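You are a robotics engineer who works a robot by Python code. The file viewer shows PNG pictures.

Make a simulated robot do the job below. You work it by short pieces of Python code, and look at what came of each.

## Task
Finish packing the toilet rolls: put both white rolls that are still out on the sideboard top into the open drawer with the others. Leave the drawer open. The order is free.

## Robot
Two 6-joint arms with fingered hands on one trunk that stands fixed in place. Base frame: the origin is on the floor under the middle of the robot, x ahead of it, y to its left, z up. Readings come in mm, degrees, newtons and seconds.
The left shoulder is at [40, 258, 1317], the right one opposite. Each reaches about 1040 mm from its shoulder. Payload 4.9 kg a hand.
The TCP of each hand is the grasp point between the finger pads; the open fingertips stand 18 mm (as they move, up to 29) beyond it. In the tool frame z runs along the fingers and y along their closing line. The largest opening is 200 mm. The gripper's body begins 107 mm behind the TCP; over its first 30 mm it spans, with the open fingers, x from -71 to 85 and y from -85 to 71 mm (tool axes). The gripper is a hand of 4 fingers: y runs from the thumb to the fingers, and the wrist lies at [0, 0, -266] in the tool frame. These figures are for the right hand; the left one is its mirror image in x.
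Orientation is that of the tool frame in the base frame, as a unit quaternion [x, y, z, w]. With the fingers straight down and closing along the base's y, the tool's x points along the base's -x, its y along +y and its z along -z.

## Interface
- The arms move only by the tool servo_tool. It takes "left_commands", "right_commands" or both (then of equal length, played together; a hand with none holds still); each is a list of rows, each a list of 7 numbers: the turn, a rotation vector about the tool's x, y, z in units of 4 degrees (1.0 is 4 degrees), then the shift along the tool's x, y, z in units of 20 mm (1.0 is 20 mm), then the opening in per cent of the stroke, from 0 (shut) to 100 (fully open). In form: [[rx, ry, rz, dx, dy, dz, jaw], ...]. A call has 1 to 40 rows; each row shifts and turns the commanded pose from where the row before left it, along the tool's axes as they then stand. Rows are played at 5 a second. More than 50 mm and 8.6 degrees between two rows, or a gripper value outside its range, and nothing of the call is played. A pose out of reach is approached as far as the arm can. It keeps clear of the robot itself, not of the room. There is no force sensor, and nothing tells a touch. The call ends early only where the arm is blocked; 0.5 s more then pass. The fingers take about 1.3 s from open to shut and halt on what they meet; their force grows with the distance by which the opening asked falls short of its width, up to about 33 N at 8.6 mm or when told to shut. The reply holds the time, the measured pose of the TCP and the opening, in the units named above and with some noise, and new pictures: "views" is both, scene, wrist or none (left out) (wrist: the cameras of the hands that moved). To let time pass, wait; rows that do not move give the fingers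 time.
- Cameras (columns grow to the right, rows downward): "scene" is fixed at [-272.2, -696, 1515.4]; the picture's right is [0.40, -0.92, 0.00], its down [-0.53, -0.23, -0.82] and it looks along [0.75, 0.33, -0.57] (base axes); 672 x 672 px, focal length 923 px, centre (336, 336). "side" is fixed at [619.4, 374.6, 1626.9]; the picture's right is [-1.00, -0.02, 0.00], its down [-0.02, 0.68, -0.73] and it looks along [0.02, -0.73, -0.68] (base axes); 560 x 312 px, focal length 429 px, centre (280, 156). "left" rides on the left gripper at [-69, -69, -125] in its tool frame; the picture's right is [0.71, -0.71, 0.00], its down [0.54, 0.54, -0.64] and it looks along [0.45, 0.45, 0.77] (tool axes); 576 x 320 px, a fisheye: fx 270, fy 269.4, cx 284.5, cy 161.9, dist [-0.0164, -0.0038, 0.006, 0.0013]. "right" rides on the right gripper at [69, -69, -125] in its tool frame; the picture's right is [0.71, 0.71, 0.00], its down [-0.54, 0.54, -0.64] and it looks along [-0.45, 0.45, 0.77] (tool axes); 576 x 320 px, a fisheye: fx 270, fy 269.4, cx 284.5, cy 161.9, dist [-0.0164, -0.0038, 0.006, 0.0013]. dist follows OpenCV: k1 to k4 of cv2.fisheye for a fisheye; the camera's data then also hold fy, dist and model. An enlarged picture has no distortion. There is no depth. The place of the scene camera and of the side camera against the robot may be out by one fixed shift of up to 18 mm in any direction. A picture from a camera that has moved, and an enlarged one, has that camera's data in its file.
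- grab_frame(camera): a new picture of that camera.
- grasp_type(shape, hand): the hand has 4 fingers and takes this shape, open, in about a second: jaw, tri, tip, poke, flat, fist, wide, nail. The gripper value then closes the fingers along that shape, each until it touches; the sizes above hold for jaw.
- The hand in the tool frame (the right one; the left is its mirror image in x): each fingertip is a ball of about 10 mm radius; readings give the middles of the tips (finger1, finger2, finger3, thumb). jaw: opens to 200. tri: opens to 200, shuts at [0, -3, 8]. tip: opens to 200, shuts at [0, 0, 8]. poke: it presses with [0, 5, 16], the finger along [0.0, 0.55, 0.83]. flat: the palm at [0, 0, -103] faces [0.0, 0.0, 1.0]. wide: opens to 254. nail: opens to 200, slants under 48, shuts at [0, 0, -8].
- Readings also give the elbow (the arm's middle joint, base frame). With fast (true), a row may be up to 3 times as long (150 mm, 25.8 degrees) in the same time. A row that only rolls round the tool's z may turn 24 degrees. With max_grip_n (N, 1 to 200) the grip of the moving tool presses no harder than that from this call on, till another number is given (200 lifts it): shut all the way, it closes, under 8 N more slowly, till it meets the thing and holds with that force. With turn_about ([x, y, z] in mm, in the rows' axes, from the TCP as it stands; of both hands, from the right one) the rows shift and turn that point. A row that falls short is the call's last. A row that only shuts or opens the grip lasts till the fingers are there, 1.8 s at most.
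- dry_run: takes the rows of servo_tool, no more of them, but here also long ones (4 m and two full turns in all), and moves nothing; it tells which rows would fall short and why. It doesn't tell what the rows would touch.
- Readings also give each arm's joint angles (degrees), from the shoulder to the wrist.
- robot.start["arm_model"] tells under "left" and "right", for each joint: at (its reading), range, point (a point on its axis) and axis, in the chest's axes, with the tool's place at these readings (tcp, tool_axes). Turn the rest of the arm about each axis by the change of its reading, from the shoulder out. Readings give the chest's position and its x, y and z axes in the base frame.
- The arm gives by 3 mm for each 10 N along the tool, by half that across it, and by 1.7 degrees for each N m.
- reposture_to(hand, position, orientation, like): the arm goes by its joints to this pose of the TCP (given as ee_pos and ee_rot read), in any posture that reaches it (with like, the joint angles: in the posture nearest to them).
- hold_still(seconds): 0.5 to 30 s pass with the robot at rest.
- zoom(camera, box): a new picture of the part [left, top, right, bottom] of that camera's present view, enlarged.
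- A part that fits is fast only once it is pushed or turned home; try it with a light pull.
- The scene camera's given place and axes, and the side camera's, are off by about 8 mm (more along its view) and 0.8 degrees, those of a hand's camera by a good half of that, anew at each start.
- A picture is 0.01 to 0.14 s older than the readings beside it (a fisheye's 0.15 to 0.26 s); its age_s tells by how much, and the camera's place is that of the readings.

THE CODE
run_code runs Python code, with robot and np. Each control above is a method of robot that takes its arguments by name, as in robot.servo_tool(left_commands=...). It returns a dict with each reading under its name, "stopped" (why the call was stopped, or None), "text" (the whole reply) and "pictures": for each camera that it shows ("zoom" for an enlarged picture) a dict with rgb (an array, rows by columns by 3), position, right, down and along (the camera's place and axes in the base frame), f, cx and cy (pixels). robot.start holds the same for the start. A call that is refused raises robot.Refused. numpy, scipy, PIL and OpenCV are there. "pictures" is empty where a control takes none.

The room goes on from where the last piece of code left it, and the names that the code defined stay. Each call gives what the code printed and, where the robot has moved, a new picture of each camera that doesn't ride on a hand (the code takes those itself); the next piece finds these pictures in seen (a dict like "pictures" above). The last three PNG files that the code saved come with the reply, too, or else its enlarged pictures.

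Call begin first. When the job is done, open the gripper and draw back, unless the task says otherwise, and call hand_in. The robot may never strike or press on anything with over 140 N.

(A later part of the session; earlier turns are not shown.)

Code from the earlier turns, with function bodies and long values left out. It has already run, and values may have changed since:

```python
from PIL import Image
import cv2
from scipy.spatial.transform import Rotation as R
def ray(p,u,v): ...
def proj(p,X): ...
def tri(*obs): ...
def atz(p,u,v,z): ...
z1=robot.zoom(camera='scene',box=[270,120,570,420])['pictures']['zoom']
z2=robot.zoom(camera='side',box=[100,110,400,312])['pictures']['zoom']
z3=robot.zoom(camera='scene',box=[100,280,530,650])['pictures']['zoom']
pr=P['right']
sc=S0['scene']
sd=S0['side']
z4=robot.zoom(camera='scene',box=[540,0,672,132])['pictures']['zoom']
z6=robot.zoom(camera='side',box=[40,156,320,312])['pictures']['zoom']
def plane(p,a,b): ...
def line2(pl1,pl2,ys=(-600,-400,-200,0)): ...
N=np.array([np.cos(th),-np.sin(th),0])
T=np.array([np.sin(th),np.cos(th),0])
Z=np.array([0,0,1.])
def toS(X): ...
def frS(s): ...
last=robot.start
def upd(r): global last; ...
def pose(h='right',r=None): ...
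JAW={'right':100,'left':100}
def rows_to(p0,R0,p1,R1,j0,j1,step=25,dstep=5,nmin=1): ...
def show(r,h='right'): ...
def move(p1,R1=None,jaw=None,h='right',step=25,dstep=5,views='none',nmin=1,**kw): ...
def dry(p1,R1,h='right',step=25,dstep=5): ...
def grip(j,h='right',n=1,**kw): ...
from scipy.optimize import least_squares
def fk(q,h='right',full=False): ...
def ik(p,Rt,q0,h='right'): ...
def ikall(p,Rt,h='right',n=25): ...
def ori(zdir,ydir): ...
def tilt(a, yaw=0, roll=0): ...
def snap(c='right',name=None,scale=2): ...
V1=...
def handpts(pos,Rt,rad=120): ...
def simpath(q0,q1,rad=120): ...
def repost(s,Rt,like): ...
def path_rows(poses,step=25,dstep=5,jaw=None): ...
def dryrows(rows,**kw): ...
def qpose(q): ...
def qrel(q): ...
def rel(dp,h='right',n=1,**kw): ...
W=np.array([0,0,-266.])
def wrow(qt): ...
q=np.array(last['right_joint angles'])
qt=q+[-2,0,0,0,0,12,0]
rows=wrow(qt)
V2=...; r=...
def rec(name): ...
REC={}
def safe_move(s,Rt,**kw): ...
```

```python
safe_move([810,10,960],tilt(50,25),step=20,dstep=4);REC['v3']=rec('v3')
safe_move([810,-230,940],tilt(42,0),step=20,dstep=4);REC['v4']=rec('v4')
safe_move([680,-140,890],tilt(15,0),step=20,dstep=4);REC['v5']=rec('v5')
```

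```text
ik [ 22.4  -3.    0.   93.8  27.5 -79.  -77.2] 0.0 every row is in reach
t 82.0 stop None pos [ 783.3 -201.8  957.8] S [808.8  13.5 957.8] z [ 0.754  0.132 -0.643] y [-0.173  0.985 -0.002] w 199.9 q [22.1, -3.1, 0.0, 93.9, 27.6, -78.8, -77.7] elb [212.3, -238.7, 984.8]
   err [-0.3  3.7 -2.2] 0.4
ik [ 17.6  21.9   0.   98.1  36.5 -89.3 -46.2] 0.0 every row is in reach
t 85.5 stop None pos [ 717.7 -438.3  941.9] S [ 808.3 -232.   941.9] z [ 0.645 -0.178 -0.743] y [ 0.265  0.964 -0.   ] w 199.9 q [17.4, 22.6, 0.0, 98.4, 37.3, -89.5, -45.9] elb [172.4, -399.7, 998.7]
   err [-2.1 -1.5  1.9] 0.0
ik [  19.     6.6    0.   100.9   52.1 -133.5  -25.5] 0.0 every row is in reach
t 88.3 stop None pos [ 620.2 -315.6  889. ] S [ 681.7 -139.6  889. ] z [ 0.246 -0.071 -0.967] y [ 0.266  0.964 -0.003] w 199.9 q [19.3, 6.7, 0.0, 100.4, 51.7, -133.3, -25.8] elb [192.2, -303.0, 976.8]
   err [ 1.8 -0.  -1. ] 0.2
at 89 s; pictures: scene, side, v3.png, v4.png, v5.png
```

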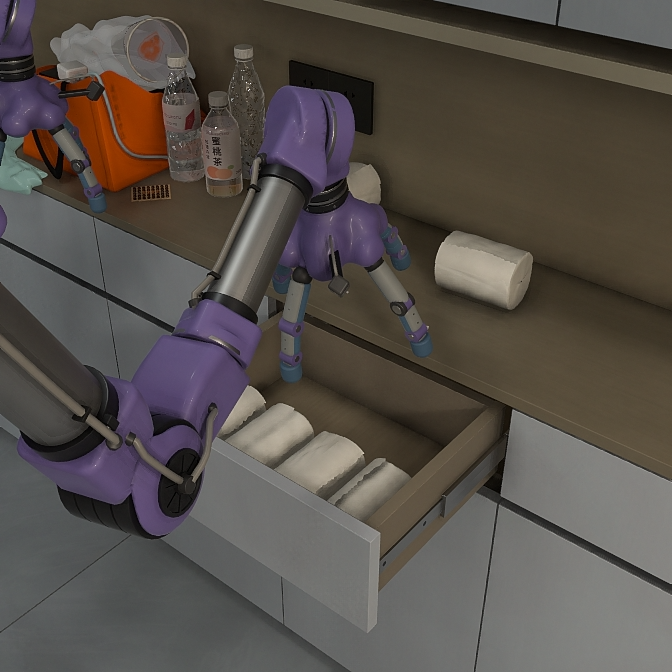

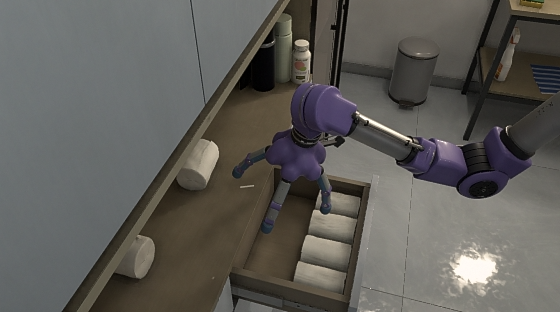

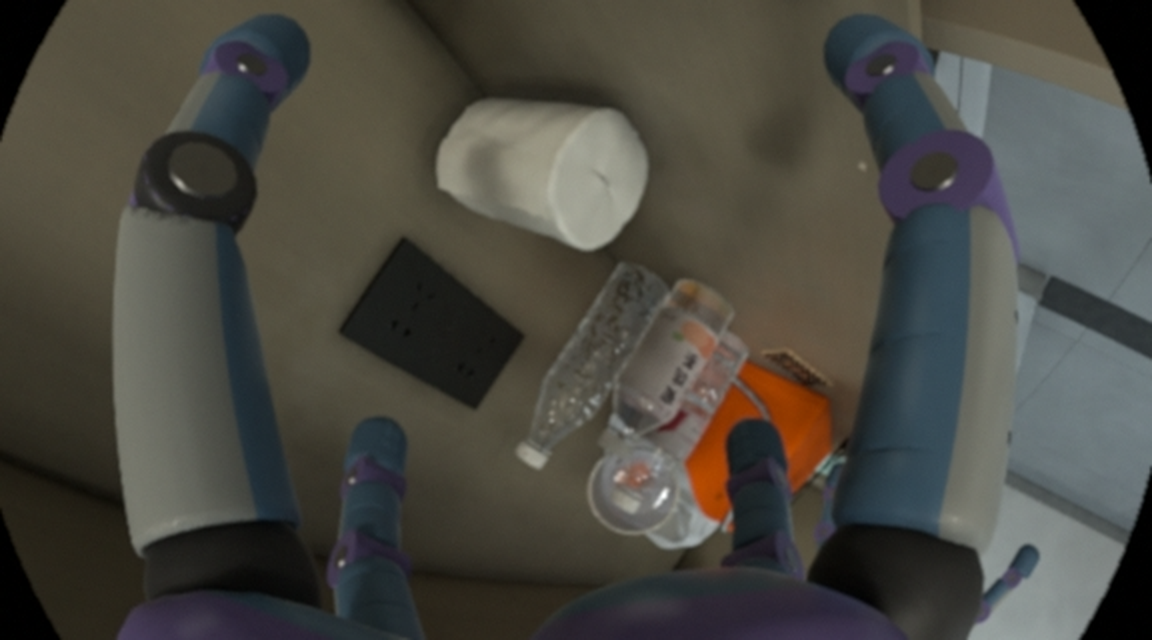

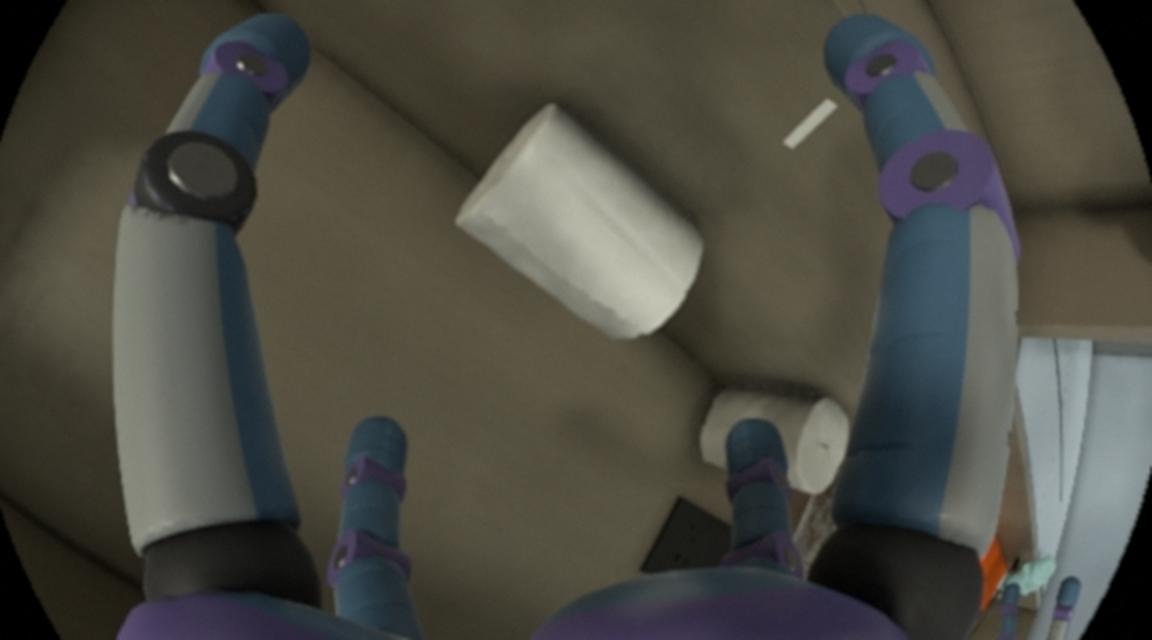

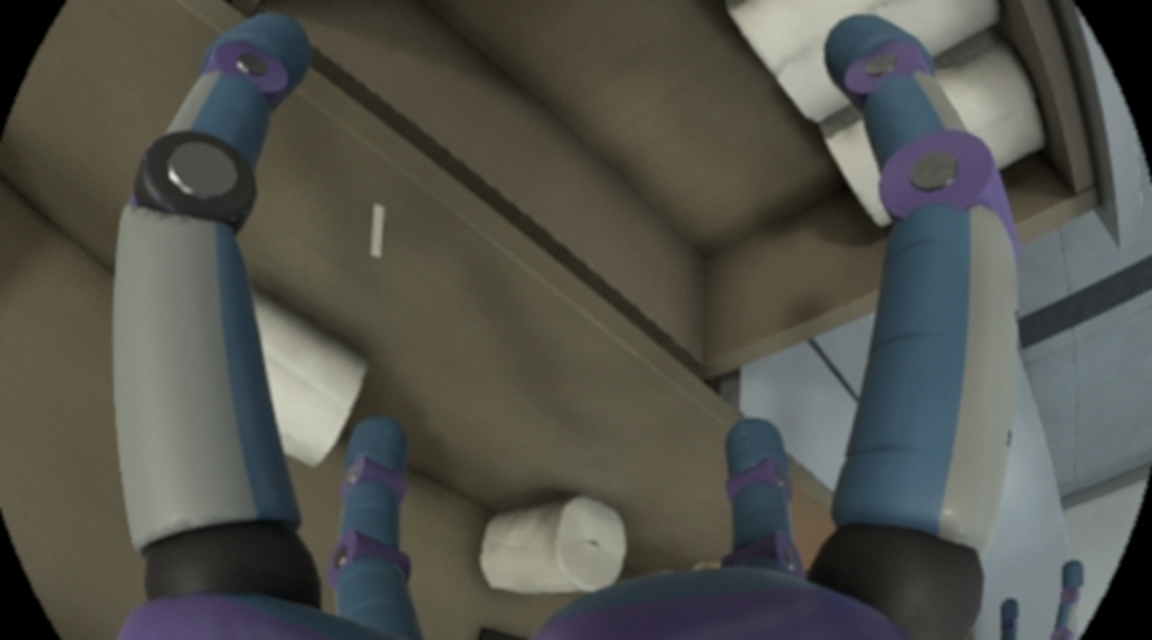

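```python
H=lambda k:REC[k]['hand']
obs={
't_near':[('scene',z1,343,494),('side',z6,428,60),('h',pr,621,334),('h',V1,595,101),('h',V2,574,66),('h',H('v4'),834,103),('h',H('v5'),379,205)],
't_far':[('scene',z1,351,461),('side',z6,400,62),('h',pr,613,359),('h',V1,580,134),('h',V2,562,109),('h',H('v4'),787,145),('h',H('v5'),376,256)],
'speck':[('scene',z3,259,47),('side',z6,346,243),('h',V1,814,329),('h',V2,834,350),('h',H('v3'),862,167)],
'holeB':[('scene',z1,108,203),('side',z6,212,207),('h',pr,714,515),('h',V1,692,382),('h',V2,698,396),('h',H('v3'),602,178),('h',H('v4'),825,447),('h',H('v5'),594,543)],
'sBR':[('scene',sc,372,135),('h',V2,578,456),('h',H('v3'),404,237),('h',V1,585,448),('h',H('v4'),680,497)],
'sBL':[('scene',sc,290,110),('h',V2,673,511),('h',H('v3'),525,336),('h',V1,672,490)],
'sTL':[('scene',sc,289,60),('h',V2,646,567),('h',H('v3'),477,409),('h',V1,653,548)],
'sTR':[('scene',sc,374,82),('h',V2,544,523),('h',H('v3'),340,331),('h',V1,559,511)],
'floorBL':[('scene',z3,302,202),('h',H('v5'),705,258),('h',V2,851,160),('h',pr,742,331)],
'topBL':[('scene',z3,298,114),('h',H('v5'),705,366),('h',V2,836,255)],
'topBR':[('scene',z3,604,258),('side',z2,318,91),('h',pr,541,236)],
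}
def corr(p,kind,x):
    i={'scene':0,'side':1,'h':2}[kind];d=x[6*i:6*i+3];w=x[6*i+3:6*i+6]
    B=np.c_[p['right'],p['down'],p['along']];B2=B@R.from_rotvec(np.radians(w)).as_matrix()
    q=dict(p);q['position']=p['position']+B@d;q['right'],q['down'],q['along']=B2.T;return q
names=list(obs)
X0=[tri(*[(p,u/(2 if k=='h' else 1),v/(2 if k=='h' else 1)) for k,p,u,v in obs[n]])[0] for n in names]
def tipw(rc,i): return rc['pose'][0]+rc['pose'][1].apply(rc['tips'][i])
fixed=[('scene',sc,291,371,tipw(REC['v5'],0)),('scene',sc,421,346,tipw(REC['v5'],3)),('side',sd,326,208,tipw(REC['v5'],0)),('side',sd,267,227,tipw(REC['v5'],1)),('side',sd,238,172,tipw(REC['v5'],2)),
('scene',sc,332,345,tipw(REC['v2'],0)),('scene',sc,458,299,tipw(REC['v2'],3)),('scene',sc,426,189,tipw(REC['v2'],2)),('side',sd,262,193,tipw(REC['v2'],1)),('side',sd,240,128,tipw(REC['v2'],2))]
def res(x):
    r=[]
    for j,n in enumerate(names):
        X=x[18+3*j:21+3*j]
        for k,p,u,v in obs[n]:
            s=2 if k=='h' else 1
            r+=list((proj(corr(p,k,x),X)-[u/s,v/s])/(0.8 if k=='h' else 1.5))
    for k,p,u,v,X in fixed: r+=list((proj(corr(p,k,x),X)-[u,v])/2)
    r+=list(x[:18]/np.array([12]*3+[.8]*3+[12]*3+[.8]*3+[4]*3+[.5]*3))
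    return np.array(r)
sol=least_squares(res,np.r_[np.zeros(18),np.ravel(X0)],loss='soft_l1');CX=sol.x[:18]
print(CX.round(2),np.sqrt(np.mean(sol.fun**2)))
for j,n in enumerate(names):print(n,toS(sol.x[18+3*j:21+3*j]))
for k,p,u,v,X in fixed: print(k,(proj(corr(p,k,CX),X)-[u,v]).round(1),end=';')
```

```text
[ 5.4  -0.77  4.44  0.44 -0.72 -0.59  2.82 -3.49 -1.39  0.12  0.42  0.35  2.02 -1.71  0.28 -0.21  0.02 -0.3 ] 0.6298935175377505
t_near [ 773.4 -193.9  818.2]
t_far [ 806.4 -177.9  817.8]
speck [769.6  86.6 818.9]
holeB [911.8 105.7 858. ]
sBR [1043.7  106.   942.9]
sBL [1039.2  276.3  943.3]
sTL [1043.2  281.1 1026. ]
sTR [1050.   110.  1025.9]
floorBL [751.6  21.6 679.1]
topBL [744.   15.6 786.6]
topBR [ 753.1 -310.2  777.4]
scene [1.2 1. ];scene [-0.3  0.6];side [-1.2  0.6];side [ 0.4 -0.2];side [0.5 2.1];scene [ 2.  -1.4];scene [-0.7 -2. ];scene [-0.7  1.7];side [-0.6 -1.4];side [-0.4  1. ];
at 89 s; pictures: none, as the robot has not moved
```

```python
def cyl(c,yaw,L,r,n=36,pitch=0):
    a=np.array([np.cos(np.radians(yaw))*np.cos(np.radians(pitch)),np.sin(np.radians(yaw))*np.cos(np.radians(pitch)),np.sin(np.radians(pitch))]);b=np.cross(Z,a);b/=np.linalg.norm(b);u=np.cross(a,b)
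    t=np.linspace(0,2*np.pi,n,endpoint=False);ring=np.outer(np.cos(t),b)*r+np.outer(np.sin(t),u)*r
    return np.r_[c+a*L/2+ring,c-a*L/2+ring]
def projs(p,Xs): return np.array([proj(p,X) for X in Xs])
def hull(p,Xs): return cv2.convexHull(projs(p,Xs).astype(np.float32))
def fitcyl(views,x0):
    def f(x):
        Xs=cyl(frS(x[:3]),x[3],x[4],x[5]);r=[]
        for k,p,pts in views:
            s=2 if k=='h' else 1;pc=corr(p,k,CX);hl=hull(pc,Xs);sc_=np.linalg.norm(frS(x[:3])-pc['position'])/pc['f']
            r+=[cv2.pointPolygonTest(hl,(u/s,v/s),True)*sc_ for u,v in pts]
        return np.array(r)
    s=least_squares(f,x0,diff_step=1e-3,loss='soft_l1',f_scale=2);print(s.x.round(1),'rms',np.sqrt(np.mean(s.fun**2)).round(1));return s.x
vA=[('h',H('v4'),[(552,104),(505,148),(458,218),(530,275),(610,334),(650,333),(685,295),(703,245),(630,170)]),
('h',V2,[(408,105),(370,145),(341,193),(400,237),(468,283),(505,250),(531,203),(470,150)]),
('h',pr,[(505,386),(482,410),(475,450),(520,472),(570,488),(598,450),(590,420),(550,403)]),
('scene',sc,[(455,231),(440,248),(435,275),(470,294),(510,309),(527,290),(532,255),(495,240)]),
('side',z6,[(274,45),(285,62),(312,69),(333,58),(346,28)]),
('side',z2,[(166,103),(178,120),(200,124),(214,112),(232,72),(226,51),(208,44)])]
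vB=[('h',H('v3'),[(480,99),(445,135),(437,175),(470,207),(530,231),(585,250),(630,220),(648,165),(620,112),(550,101)]),
('h',V2,[(612,353),(591,395),(600,421),(650,434),(695,441),(727,395),(700,353),(655,352)]),
('h',H('v5'),[(497,515),(481,555),(492,587),(545,593),(600,590),(626,545),(590,497),(545,506)]),
('scene',z1,[(65,185),(80,237),(128,259),(190,228),(246,180),(243,125),(190,95),(130,124),(80,150)]),
('side',z6,[(198,158),(225,170),(229,205),(215,233),(195,245),(160,236)])]
cA=fitcyl(vA,[930,-160,858,80,115,40]);cB=fitcyl(vB,[965,100,858,-15,115,40])
def overlay(k,p,cyls,scale=1,pts=()):
    pc=corr(p,k,CX);im=cv2.resize(p['rgb'],None,fx=scale,fy=scale,interpolation=cv2.INTER_CUBIC)
    for c in cyls:
        uv=(projs(pc,cyl(frS(c[:3]),c[3],c[4],c[5]))*scale).astype(np.int32)
        cv2.polylines(im,[uv[:36],uv[36:],cv2.convexHull(uv)],True,(255,0,0),1)
    for X in pts: cv2.circle(im,tuple(int(v) for v in proj(pc,X)*scale),3,(0,255,0),-1)
    return im
Image.fromarray(np.r_[overlay('h',H('v3'),[cA,cB],2),overlay('h',H('v4'),[cA,cB],2)]).save('o1.png')
Image.fromarray(overlay('scene',z1,[cA,cB],1.5)).save('o2.png')
z1c=corr(z1,'scene',CX);z3c=corr(z3,'scene',CX);z2c=corr(z2,'side',CX);z6c=corr(z6,'side',CX);v5c=corr(H('v5'),'h',CX);prc=corr(pr,'h',CX)
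print('counter edge',[toS(atz(z1c,u,v,818)) for u,v in [(0,374),(672,640)]],[toS(atz(z6c,u,v,818)) for u,v in [(475,0),(343,312)]])
print('back wall',[toS(atz(z1c,u,v,818)) for u,v in [(0,106),(260,200),(600,320),(671,345)]])
print('panel',toS(tri((z3c,421,470),(z2c,478,101))[0]),toS(tri((z3c,437,457),(z2c,469,100))[0]))
```

```text
[ 922.4 -189.9  858.5   79.7  112.6   40.2] rms 1.2
[967.9 106.4 859.  -14.4 112.6  42.2] rms 1.3
counter edge [array([743.8,  54. , 818. ]), array([ 774.6, -408.8,  818. ])] [array([ 747.4, -320.4,  818. ]), array([743.9, 158.9, 818. ])]
back wall [array([1047.4,  338. ,  818. ]), array([1048.2,   75. ,  818. ]), array([1052.6, -208. ,  818. ]), array([1053.5, -260.4,  818. ])]
panel [ 466.6 -345.8  794.6] [ 482.8 -345.9  793.2]
at 89 s; pictures: o1.png, o2.png
```

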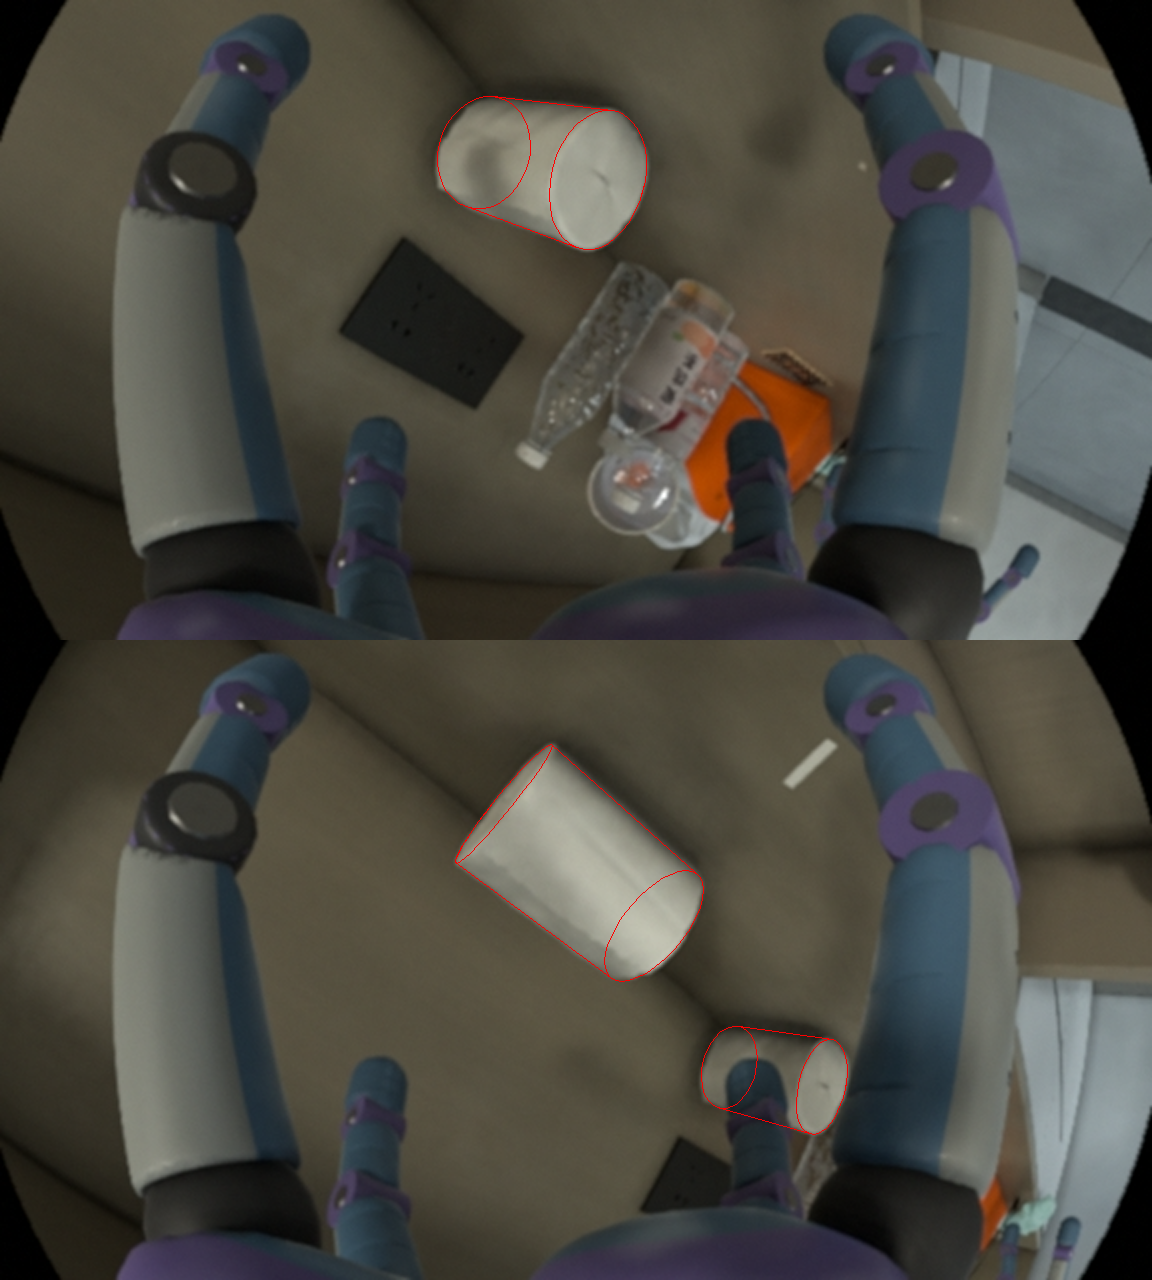

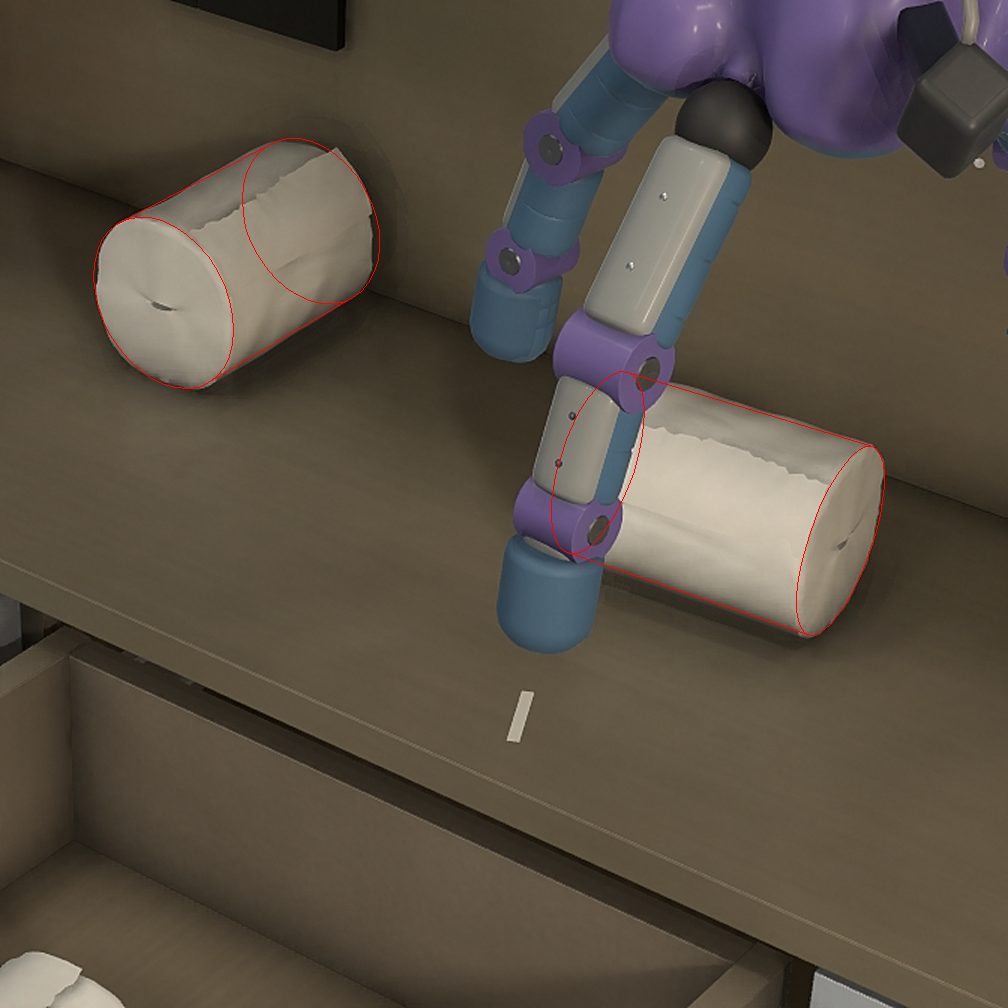

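```python
safe_move([680,-140,930],tilt(15,0)*R.from_euler('z',-40,degrees=True),step=20,dstep=4)
FZ={}
p0,R0=pose();c=proj(corr(sc,'scene',CX),p0+R0.apply([0,0,-60]))
box=[int(c[0]-110),int(c[1]-110),int(c[0]+110),int(c[1]+110)]
def gridplane(p,k,p0,R0,axis,off=0):
    pc=corr(p,k,CX);im=p['rgb'].copy()
    for a in range(-120,121,20):
        for z in range(-140,21,20):
            L=np.array([a,off,z]) if axis==0 else np.array([off,a,z])
            uv=proj(pc,p0+R0.apply(L));cv2.circle(im,tuple(int(round(v)) for v in uv),3 if (a==0 or z==0) else 2,(255,255,0) if (a==0 or z==0) else (255,0,0),-1)
    return im
vd=R0.inv().apply(p0-sc['position']);print(vd/np.linalg.norm(vd))
ax=0 if abs(vd[1])>abs(vd[0]) else 1
for j in [70,55,40]:
    grip(j);upd(robot.hold_still(seconds=0.5))
    z=robot.zoom(camera='scene',box=box)['pictures']['zoom'];FZ[j]=(z,pose())
    Image.fromarray(gridplane(z,'scene',*pose(),ax)).save(f'f{j}.png')
```

```text
ik [  21.9    7.     0.   103.2   59.7 -143.4  -58.4] 0.0 every row is in reach
t 91.1 stop None pos [ 619.3 -315.9  930.8] S [ 681.  -140.1  930.8] z [ 0.257 -0.07  -0.964] y [-0.394  0.903 -0.17 ] w 199.9 q [21.4, 7.3, 0.0, 103.7, 59.3, -142.5, -58.9] elb [205.6, -304.8, 980.5]
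   err [ 0.9 -0.3  0.8] 0.4
[-0.73186216  0.08103099  0.67661788]
jaw 70 w 138.9 [[79.7, 0.0, 7.9], [-0.2, 79.3, 7.1], [-80.2, -0.6, 8.1], [-0.5, -80.1, 7.7]] None
jaw 55 w 109.7 [[64.1, 0.2, 7.7], [0.0, 64.6, 8.3], [-65.1, 0.5, 8.0], [-0.4, -63.9, 7.9]] None
jaw 40 w 79.9 [[48.5, 0.3, 7.8], [0.6, 48.9, 8.7], [-49.1, 0.1, 7.5], [-0.3, -49.8, 8.2]] None
at 97 s; pictures: scene, side, f70.png, f55.png, f40.png
```

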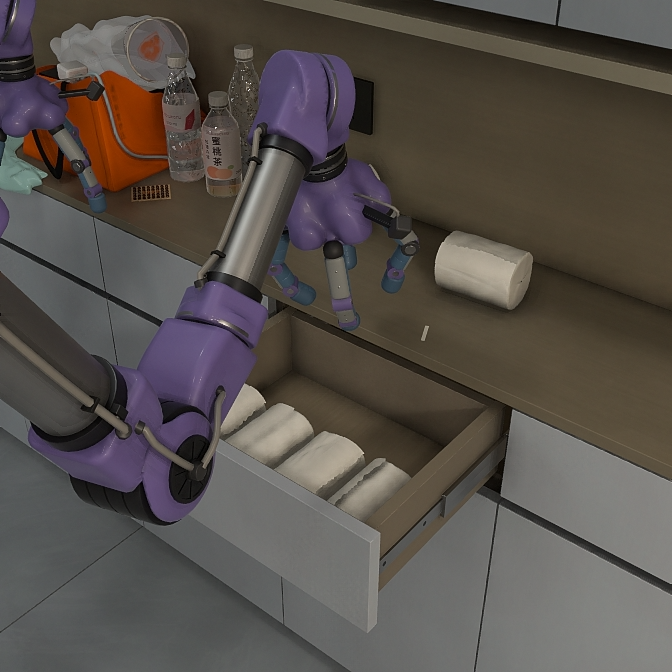

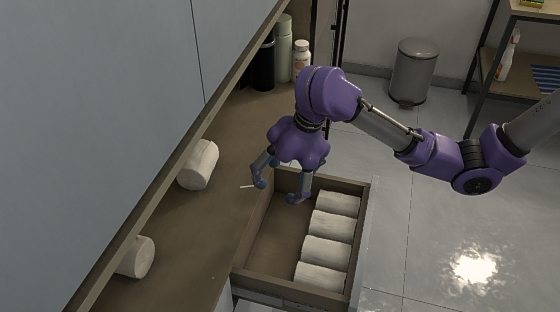

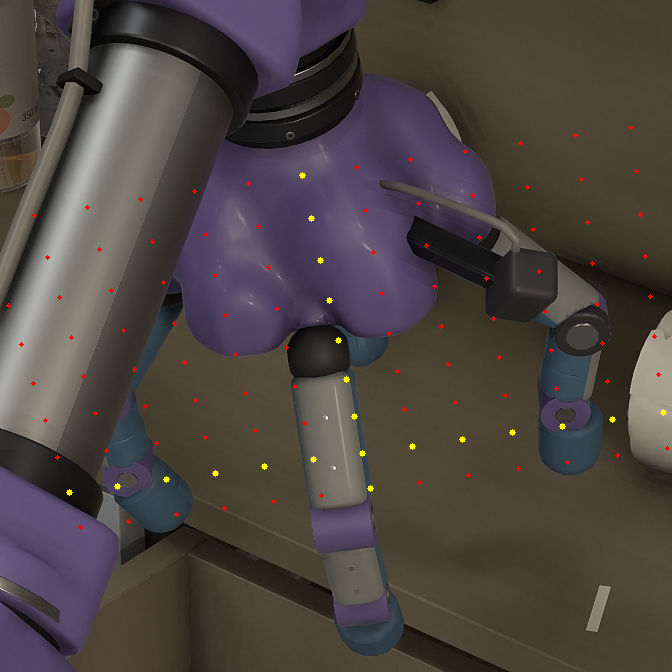

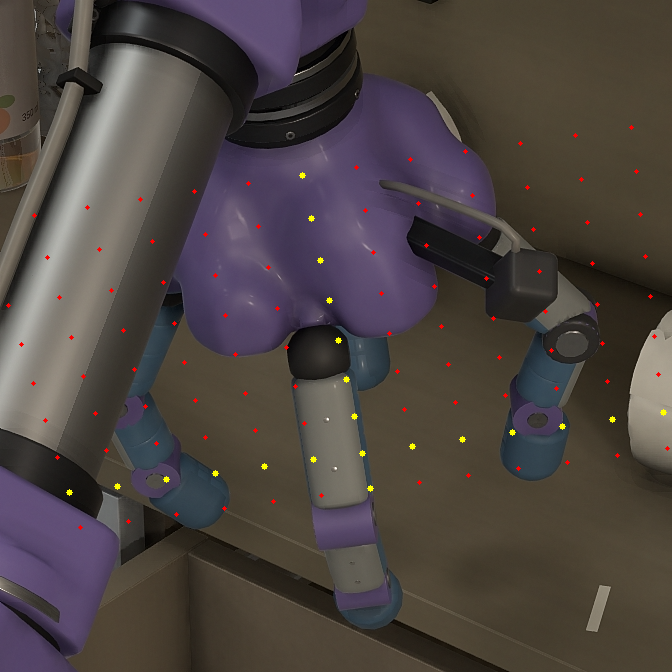

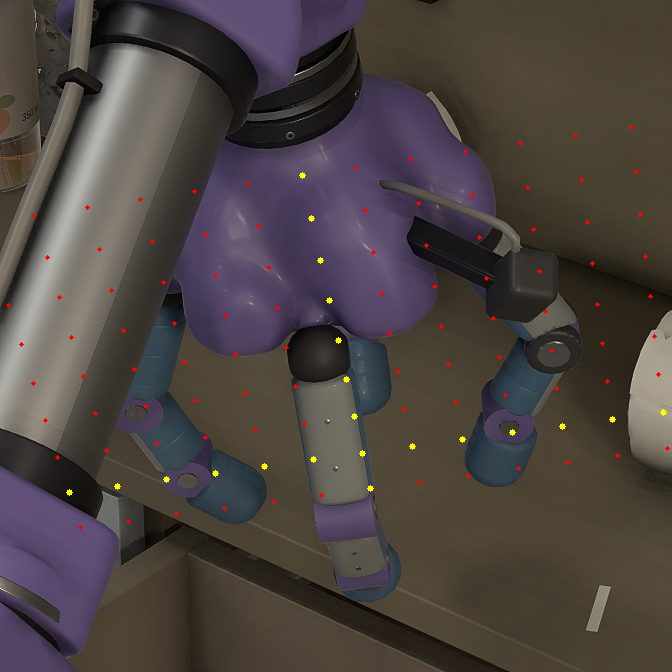

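```python
def ontool(z,ps,u,v,x=11):
    o,d=ray(corr(z,'scene',CX),u,v);o=ps[1].inv().apply(o-ps[0]);d=ps[1].inv().apply(d);return (o+d*(x-o[0])/d[0]).round(0)
for j,pts in {70:[(581,333),(565,415),(127,480)],55:[(572,344),(537,420),(125,409),(157,479)],40:[(553,353),(508,427),(135,413),(187,481)]}.items():
    print(j,[ontool(*FZ[j],u,v) for u,v in pts])
D=[[558,t,720,-15.4,112,40] for t in (-268,-187,-106,-25)]
def box_edges():
    n0,n1,t0,t1,z0,z1_=500,748,-310,18,680,783
    C=[[n,t,z] for z in (z0,z1_) for n,t in [(n0,t0),(n1,t0),(n1,t1),(n0,t1)]]
    E=[(0,1),(1,2),(2,3),(3,0),(4,5),(5,6),(6,7),(7,4),(0,4),(1,5),(2,6),(3,7)]
    return [frS(np.array(C[a])*(1-s)+np.array(C[b])*s) for a,b in E for s in np.linspace(0,1,12)]
Image.fromarray(overlay('scene',z3,D,1.5,box_edges())).save('o1.png')
Image.fromarray(overlay('side',z2,D,2.5,box_edges())).save('o2.png')
Image.fromarray(np.r_[overlay('h',pr,D,2,box_edges()),overlay('h',H('v5'),D,2,box_edges())]).save('o3.png')
```

```text
70 [array([ 11., -93., -56.]), array([ 11., -82., -15.]), array([ 11.,  93., -13.])]
55 [array([ 11., -89., -51.]), array([ 11., -71., -15.]), array([ 11.,  85., -50.]), array([ 11.,  81., -11.])]
40 [array([ 11., -81., -48.]), array([ 11., -59., -13.]), array([ 11.,  82., -47.]), array([11., 70., -8.])]
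at 97 s; pictures: o1.png, o2.png, o3.png
```

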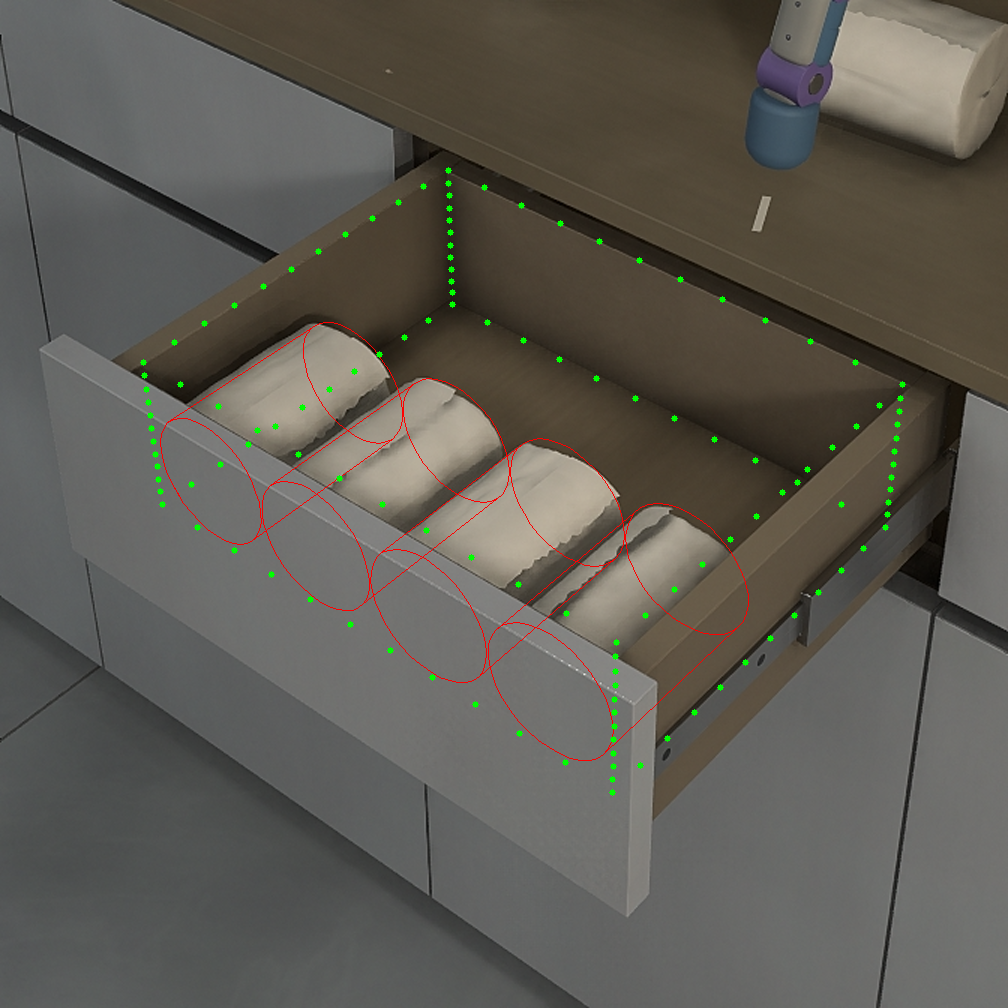

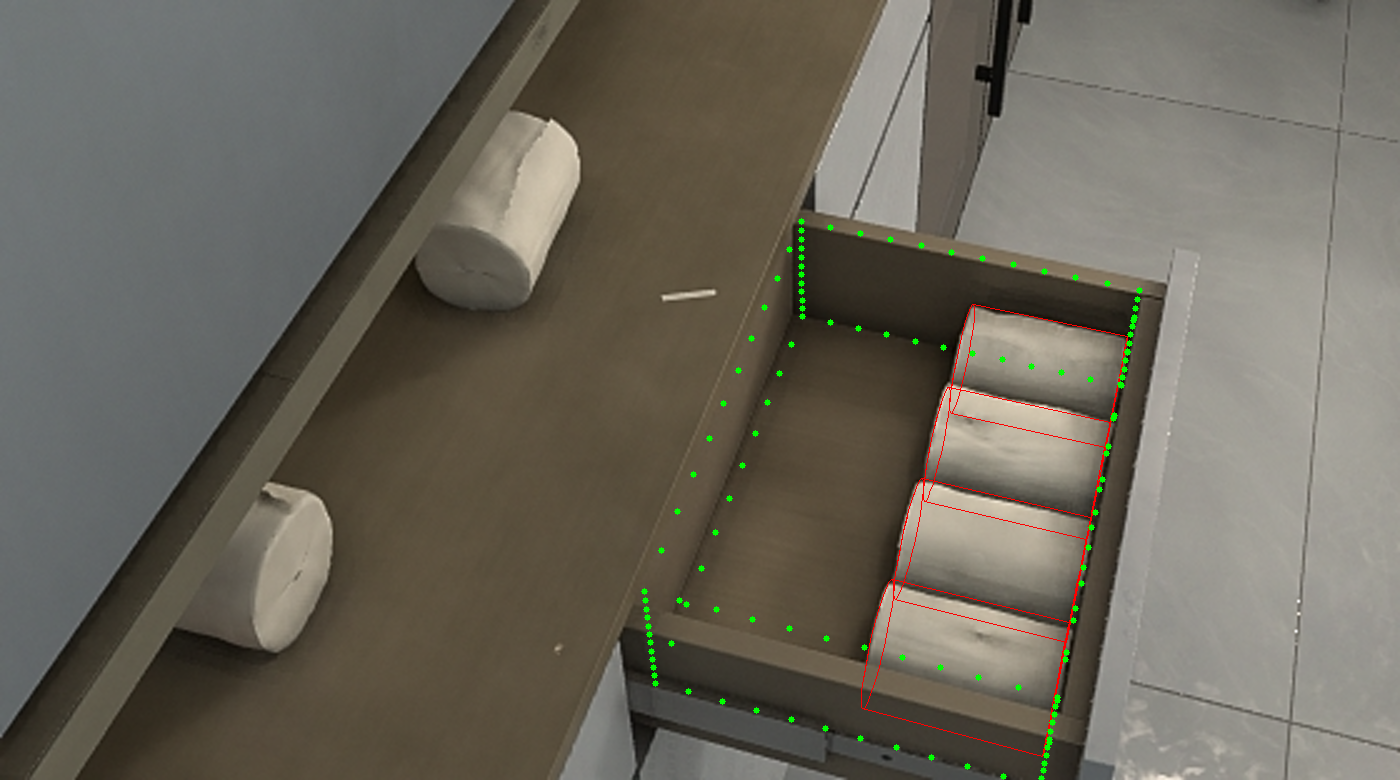

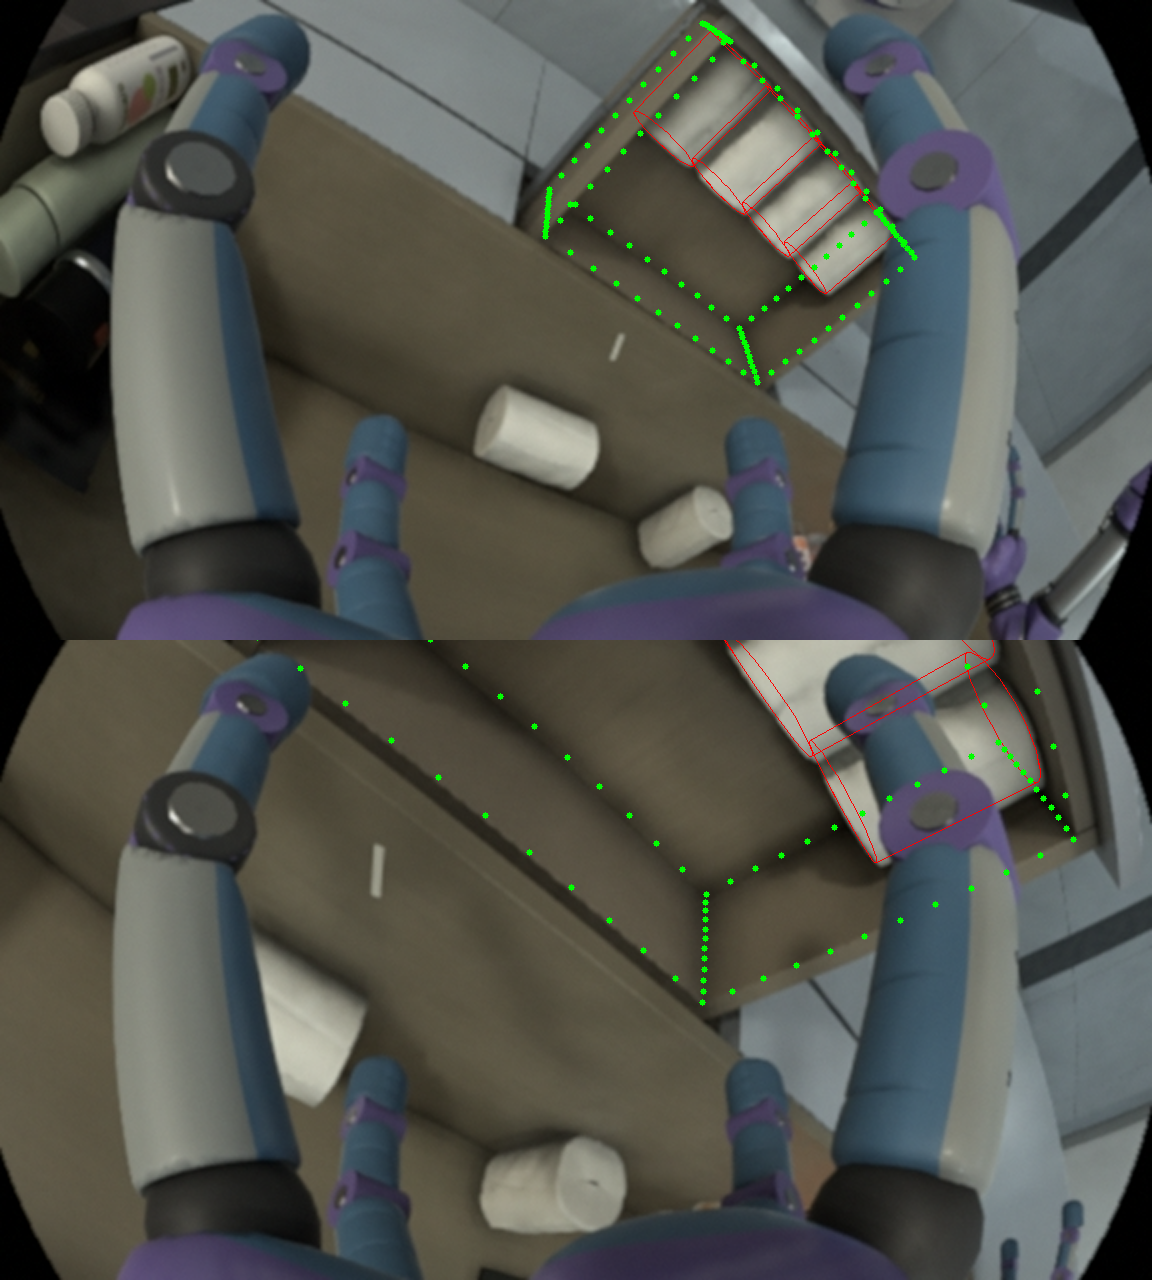

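```python
FT=np.array([[40,74,-45,50,-6],[80,81,-47,65,-10],[110,87,-50,76,-13],[140,93,-56,87,-14],[200,100,-60,106,-18]],float)
def finger(w):
    k=[np.interp(w,FT[:,0],FT[:,i]) for i in range(1,5)]
    P_=np.array([[54,-103],[k[0],k[1]],[k[2],k[3]],[w/2+10,8]]);rr=[13,14,13,11]
    out=[]
    for i in range(3):
        for s in np.linspace(0,1,5,endpoint=(i==2)): out.append([*(P_[i]*(1-s)+P_[i+1]*s),rr[i]*(1-s)+rr[i+1]*s])
    return np.array(out)
def handsph(w):
    ws=[w]*4 if np.isscalar(w) else w;out=[];lab=[]
    for nm,(cx,cy),wi in zip(['f1','f2','f3','th'],[(1,0),(0,1),(-1,0),(0,-1)],ws):
        for i,(r_,z,rad) in enumerate(finger(wi)): out.append([cx*r_,cy*r_,z,rad]);lab.append(f'{nm}.{i}')
    for a in range(0,360,30): out.append([48*np.cos(np.radians(a)),48*np.sin(np.radians(a)),-130,27]);lab.append('palm')
    out.append([72,-72,-130,22]);lab.append('cam');out.append([0,0,-266,85]);lab.append('wrist');out.append([0,0,-195,45]);lab.append('neck')
    return np.array(out),lab
def sdbox(Pn,lo,hi):
    lo=np.array(lo,float);hi=np.array(hi,float);d=np.abs(Pn-(lo+hi)/2)-(hi-lo)/2
    return np.linalg.norm(np.maximum(d,0),axis=1)+np.minimum(d.max(1),0)
def sdcyl(Pn,c):
    y=np.radians(c[3]+15.4);a=np.array([np.cos(y),np.sin(y),0]);v=Pn-np.array(c[:3]);ax=v@a
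    d=np.c_[np.abs(ax)-c[4]/2,np.linalg.norm(v-np.outer(ax,a),axis=1)-c[5]]
    return np.linalg.norm(np.maximum(d,0),axis=1)+np.minimum(d.max(1),0)
BOX={'counter':([746,-900,796],[1100,900,818]),'wall':([1048,-900,0],[1100,900,2000]),'shelf':([745,-900,1205],[1100,900,2000]),
'back':([749,-330,660],[770,40,796]),'floor':([480,-330,660],[770,40,680]),'sideR':([480,-330,660],[770,-310,783]),'sideL':([480,17,660],[770,40,783]),'front':([465,-346,640],[500,55,795])}
CYL={f'd{i}':[559,t,720,-15.4,113,40] for i,t in enumerate((-268,-187,-106,-25))}
MS=np.array([N,T,Z])
def clear(s,Rt,w,extra={},top=3):
    Hs,lab=handsph(w);Pn=np.array(s)+Rt.apply(Hs[:,:3])@MS.T;res_=[]
    for k,(lo,hi) in BOX.items():
        d=sdbox(Pn,lo,hi)-Hs[:,3];i=d.argmin();res_.append((round(float(d[i]),1),k,lab[i]))
    for k,c in {**CYL,**extra}.items():
        d=sdcyl(Pn,c)-Hs[:,3];i=d.argmin();res_.append((round(float(d[i]),1),k,lab[i]))
    return sorted(res_)[:top]
for h in [10,15,20]:
    w=2*(np.sqrt(51**2-h*h)*2**.5-10)+8
    for drop in [0,10,20]:
      for t in [-228,-66]:
        best=None
        for a in [-5,0,3,6,9,12,15]:
            for n in range(660,700,2):
              for dt in (-4,0,4,8,12):
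                Rt=tilt(a,0,45);tt=t+dt*(1 if t<-150 else -1);s=np.array([n,tt,721+drop])-(h+8)*(MS@Rt.apply([0,0,1]))
                c=clear(s,Rt,w)
                if best is None or c[0][0]>best[0][0][0]:best=(c,a,n,tt)
        print(h,round(w),drop,best)
```

```text
10 129 0 ([(-7.7, 'd1', 'f1.7'), (-7.4, 'd0', 'th.7'), (-6.6, 'back', 'f2.10')], 15, 694, -228)
10 129 0 ([(-7.7, 'd3', 'f1.7'), (-7.4, 'd2', 'th.7'), (-6.6, 'back', 'f2.10')], 15, 694, -66)
10 129 10 ([(-5.5, 'd1', 'f1.8'), (-5.3, 'counter', 'f2.8'), (-5.2, 'd0', 'th.8')], 15, 692, -228)
10 129 10 ([(-5.5, 'd3', 'f1.8'), (-5.3, 'counter', 'f2.8'), (-5.2, 'd2', 'th.8')], 15, 692, -66)
10 129 20 ([(-4.6, 'd1', 'f1.11'), (-4.5, 'd0', 'th.11'), (-4.2, 'counter', 'f2.6')], 9, 684, -228)
10 129 20 ([(-4.6, 'd3', 'f1.11'), (-4.5, 'd2', 'th.11'), (-4.2, 'counter', 'f2.6')], 9, 684, -66)
15 126 0 ([(-6.6, 'd1', 'f1.8'), (-5.8, 'd0', 'th.8'), (-5.3, 'counter', 'f2.7')], 15, 694, -232)
15 126 0 ([(-6.6, 'd2', 'th.8'), (-6.0, 'd3', 'f1.8'), (-5.3, 'counter', 'f2.7')], 15, 694, -62)
15 126 10 ([(-4.8, 'd1', 'f1.9'), (-4.7, 'd0', 'th.9'), (-4.0, 'counter', 'f2.8')], 15, 692, -228)
15 126 10 ([(-4.8, 'd3', 'f1.9'), (-4.7, 'd2', 'th.9'), (-4.0, 'counter', 'f2.8')], 15, 692, -66)
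15 126 20 ([(-2.7, 'counter', 'f2.9'), (-2.7, 'd1', 'f1.10'), (-2.6, 'd0', 'th.10')], 15, 690, -228)
15 126 20 ([(-2.7, 'counter', 'f2.9'), (-2.7, 'd3', 'f1.10'), (-2.6, 'd2', 'th.10')], 15, 690, -66)
20 121 0 ([(-5.2, 'counter', 'f2.7'), (-4.2, 'd1', 'f1.8'), (-3.9, 'back', 'f2.10')], 15, 696, -232)
20 121 0 ([(-5.2, 'counter', 'f2.7'), (-4.1, 'd2', 'th.8'), (-3.9, 'back', 'f2.10')], 15, 696, -62)
20 121 10 ([(-2.9, 'd1', 'f1.9'), (-2.6, 'd0', 'th.9'), (-2.0, 'counter', 'f2.9')], 15, 692, -228)
20 121 10 ([(-2.9, 'd3', 'f1.9'), (-2.6, 'd2', 'th.9'), (-2.0, 'counter', 'f2.9')], 15, 692, -66)
20 121 20 ([(-0.8, 'd1', 'f1.11'), (-0.7, 'd0', 'th.11'), (0.5, 'counter', 'f2.9')], 12, 686, -228)
20 121 20 ([(-0.8, 'd3', 'f1.11'), (-0.7, 'd2', 'th.11'), (0.5, 'counter', 'f2.9')], 12, 686, -66)
at 97 s; pictures: none, as the robot has not moved
```

```python
from scipy.optimize import minimize
def bestplace(h,drop,t,dw=6,roll=45,extra={}):
    w=2*(np.sqrt(51**2-h*h)*2**.5-10)+dw;best=None
    for a in range(0,31,3):
        Rt=tilt(a,0,roll)
        for n in range(664,712,2):
            s=np.array([n,t,721+drop])-(h+8)*(MS@Rt.apply([0,0,1]))
            c=clear(s,Rt,w,extra,top=2)
            if best is None or c[0][0]>best[0][0][0]:best=(c,a,n)
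    return best
for h,drop in [(15,0),(15,15),(20,0),(20,15)]:
    for t in [-228,-215,-200,-187]:
        print(h,drop,t,bestplace(h,drop,t))
z4c=corr(z4,'scene',CX)
for nm,a,b in [('shelf top',plane(z4c,(340,306),(672,378)),plane(z6c,(283,0),(72,312))),('shelf bot',plane(z4c,(238,383),(672,484)),plane(z6c,(297,0),(100,312)))]:
    print(nm,[toS(x) for x in line2(a,b)])
```

```text
15 0 -228 ([(-6.1, 'd0', 'th.8'), (-6.1, 'd1', 'f1.8')], 15, 694)
15 0 -215 ([(-6.6, 'counter', 'f2.6'), (-6.2, 'd0', 'th.8')], 12, 692)
15 0 -200 ([(-6.6, 'counter', 'f2.6'), (-6.2, 'd0', 'th.8')], 12, 692)
15 0 -187 ([(-6.0, 'd0', 'th.8'), (-6.0, 'd2', 'f1.8')], 15, 694)
15 15 -228 ([(-3.4, 'd1', 'f1.9'), (-3.2, 'counter', 'f2.9')], 18, 694)
15 15 -215 ([(-4.1, 'counter', 'f2.9'), (-3.8, 'd0', 'th.9')], 15, 692)
15 15 -200 ([(-4.0, 'd0', 'th.9'), (-3.2, 'counter', 'f2.9')], 18, 694)
15 15 -187 ([(-2.7, 'counter', 'f2.6'), (-2.2, 'd0', 'th.11')], 9, 684)
20 0 -228 ([(-4.2, 'd0', 'th.8'), (-4.2, 'd1', 'f1.8')], 18, 698)
20 0 -215 ([(-4.9, 'counter', 'f2.7'), (-4.2, 'd0', 'th.8')], 15, 696)
20 0 -200 ([(-4.9, 'counter', 'f2.7'), (-4.1, 'd0', 'th.8')], 15, 696)
20 0 -187 ([(-3.8, 'd0', 'th.8'), (-3.8, 'd2', 'f1.8')], 18, 698)
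20 15 -228 ([(-1.4, 'd1', 'f1.10'), (-1.2, 'd0', 'th.10')], 12, 688)
20 15 -215 ([(-1.9, 'counter', 'f2.9'), (-1.2, 'd0', 'th.10')], 15, 692)
20 15 -200 ([(-1.9, 'd0', 'th.11'), (-1.2, 'counter', 'f2.6')], 9, 684)
20 15 -187 ([(0.4, 'd0', 'th.12'), (0.4, 'd2', 'f1.12')], 9, 682)
shelf top [array([ 739.7, -418.6, 1241. ]), array([ 740.6, -210.9, 1240. ]), array([ 741.5,   -3.2, 1239. ]), array([ 741.4,  204.2, 1238. ])]
shelf bot [array([ 754.2, -414.6, 1218. ]), array([ 749.3, -208.5, 1220. ]), array([ 745.3,   -2.1, 1221. ]), array([ 740.4,  203.9, 1222. ])]
at 97 s; pictures: none, as the robot has not moved
```

```python
def gpose(c,a,h,back=0,roll=45):
    yaw=c[3]+15.4-90
    Rt=tilt(a,yaw,roll);return np.array(c[:3])-(h+8+back)*(MS@Rt.apply([0,0,1])),Rt
ex={'A':list(cA),'B':list(cB)}
sg,Rg=gpose(cA,33,17);print(sg,clear(sg,Rg,160,ex,5),ik(frS(sg),Rg,last['right_joint angles']))
sp,Rp=gpose(cA,33,17,70);print(sp,clear(sp,Rp,160,ex,5))
grip(80)
safe_move([760,-170,960],tilt(33,5,45),step=20,dstep=6)
safe_move(sp,Rp,step=15,dstep=4)
REC['a1']=rec(None)
Image.fromarray(overlay('h',REC['a1']['hand'],[cA,cB],2)).save('o1.png')
```

```text
[ 908.84867966 -191.0818851   879.51189497] [(9.1, 'counter', 'f1.14'), (15.7, 'A', 'f1.14'), (17.4, 'shelf', 'wrist'), (65.0, 'wall', 'f3.14'), (79.1, 'back', 'f1.10')] (array([ 38.4,  13.9,   0. ,  62.6,  32.1, -81.4, -17.7]), 0.0)
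[ 870.873574   -194.45628505  938.21883472] [(-37.6, 'shelf', 'wrist'), (56.9, 'A', 'f1.14'), (67.8, 'counter', 'f1.14'), (100.0, 'back', 'f1.14'), (103.0, 'wall', 'f3.14')]
jaw 80 w 156.8 [[90.1, -0.4, 8.7], [0.1, 88.7, 8.3], [-89.5, 0.3, 8.3], [0.1, -89.5, 8.5]] None
ik [  20.5   14.9    0.   103.4   45.1 -111.2    3.2] 0.0 every row is in reach
t 101.4 stop None pos [ 686.  -364.7  959. ] S [ 758.2 -169.4  959. ] z [ 0.534 -0.096 -0.84 ] y [0.71  0.59  0.385] w 156.8 q [20.2, 15.1, 0.0, 103.6, 45.3, -111.2, 3.2] elb [194.9, -351.9, 990.2]
   err [-1.6  1.  -1. ] 0.2
ik [ 34.   15.9   0.   78.2  39.4 -95.6  -9.7] 0.0 every row is in reach
t 103.5 stop None pos [ 788.2 -419.8  939.8] S [ 871.4 -195.4  939.8] z [ 0.534 -0.096 -0.84 ] y [0.708 0.594 0.382] w 156.8 q [34.2, 16.3, 0.0, 78.1, 39.9, -95.9, -10.0] elb [267.3, -362.9, 1042.0]
   err [ 0.2 -1.1  1.6] 0.3
at 104 s; pictures: scene, side, o1.png
```

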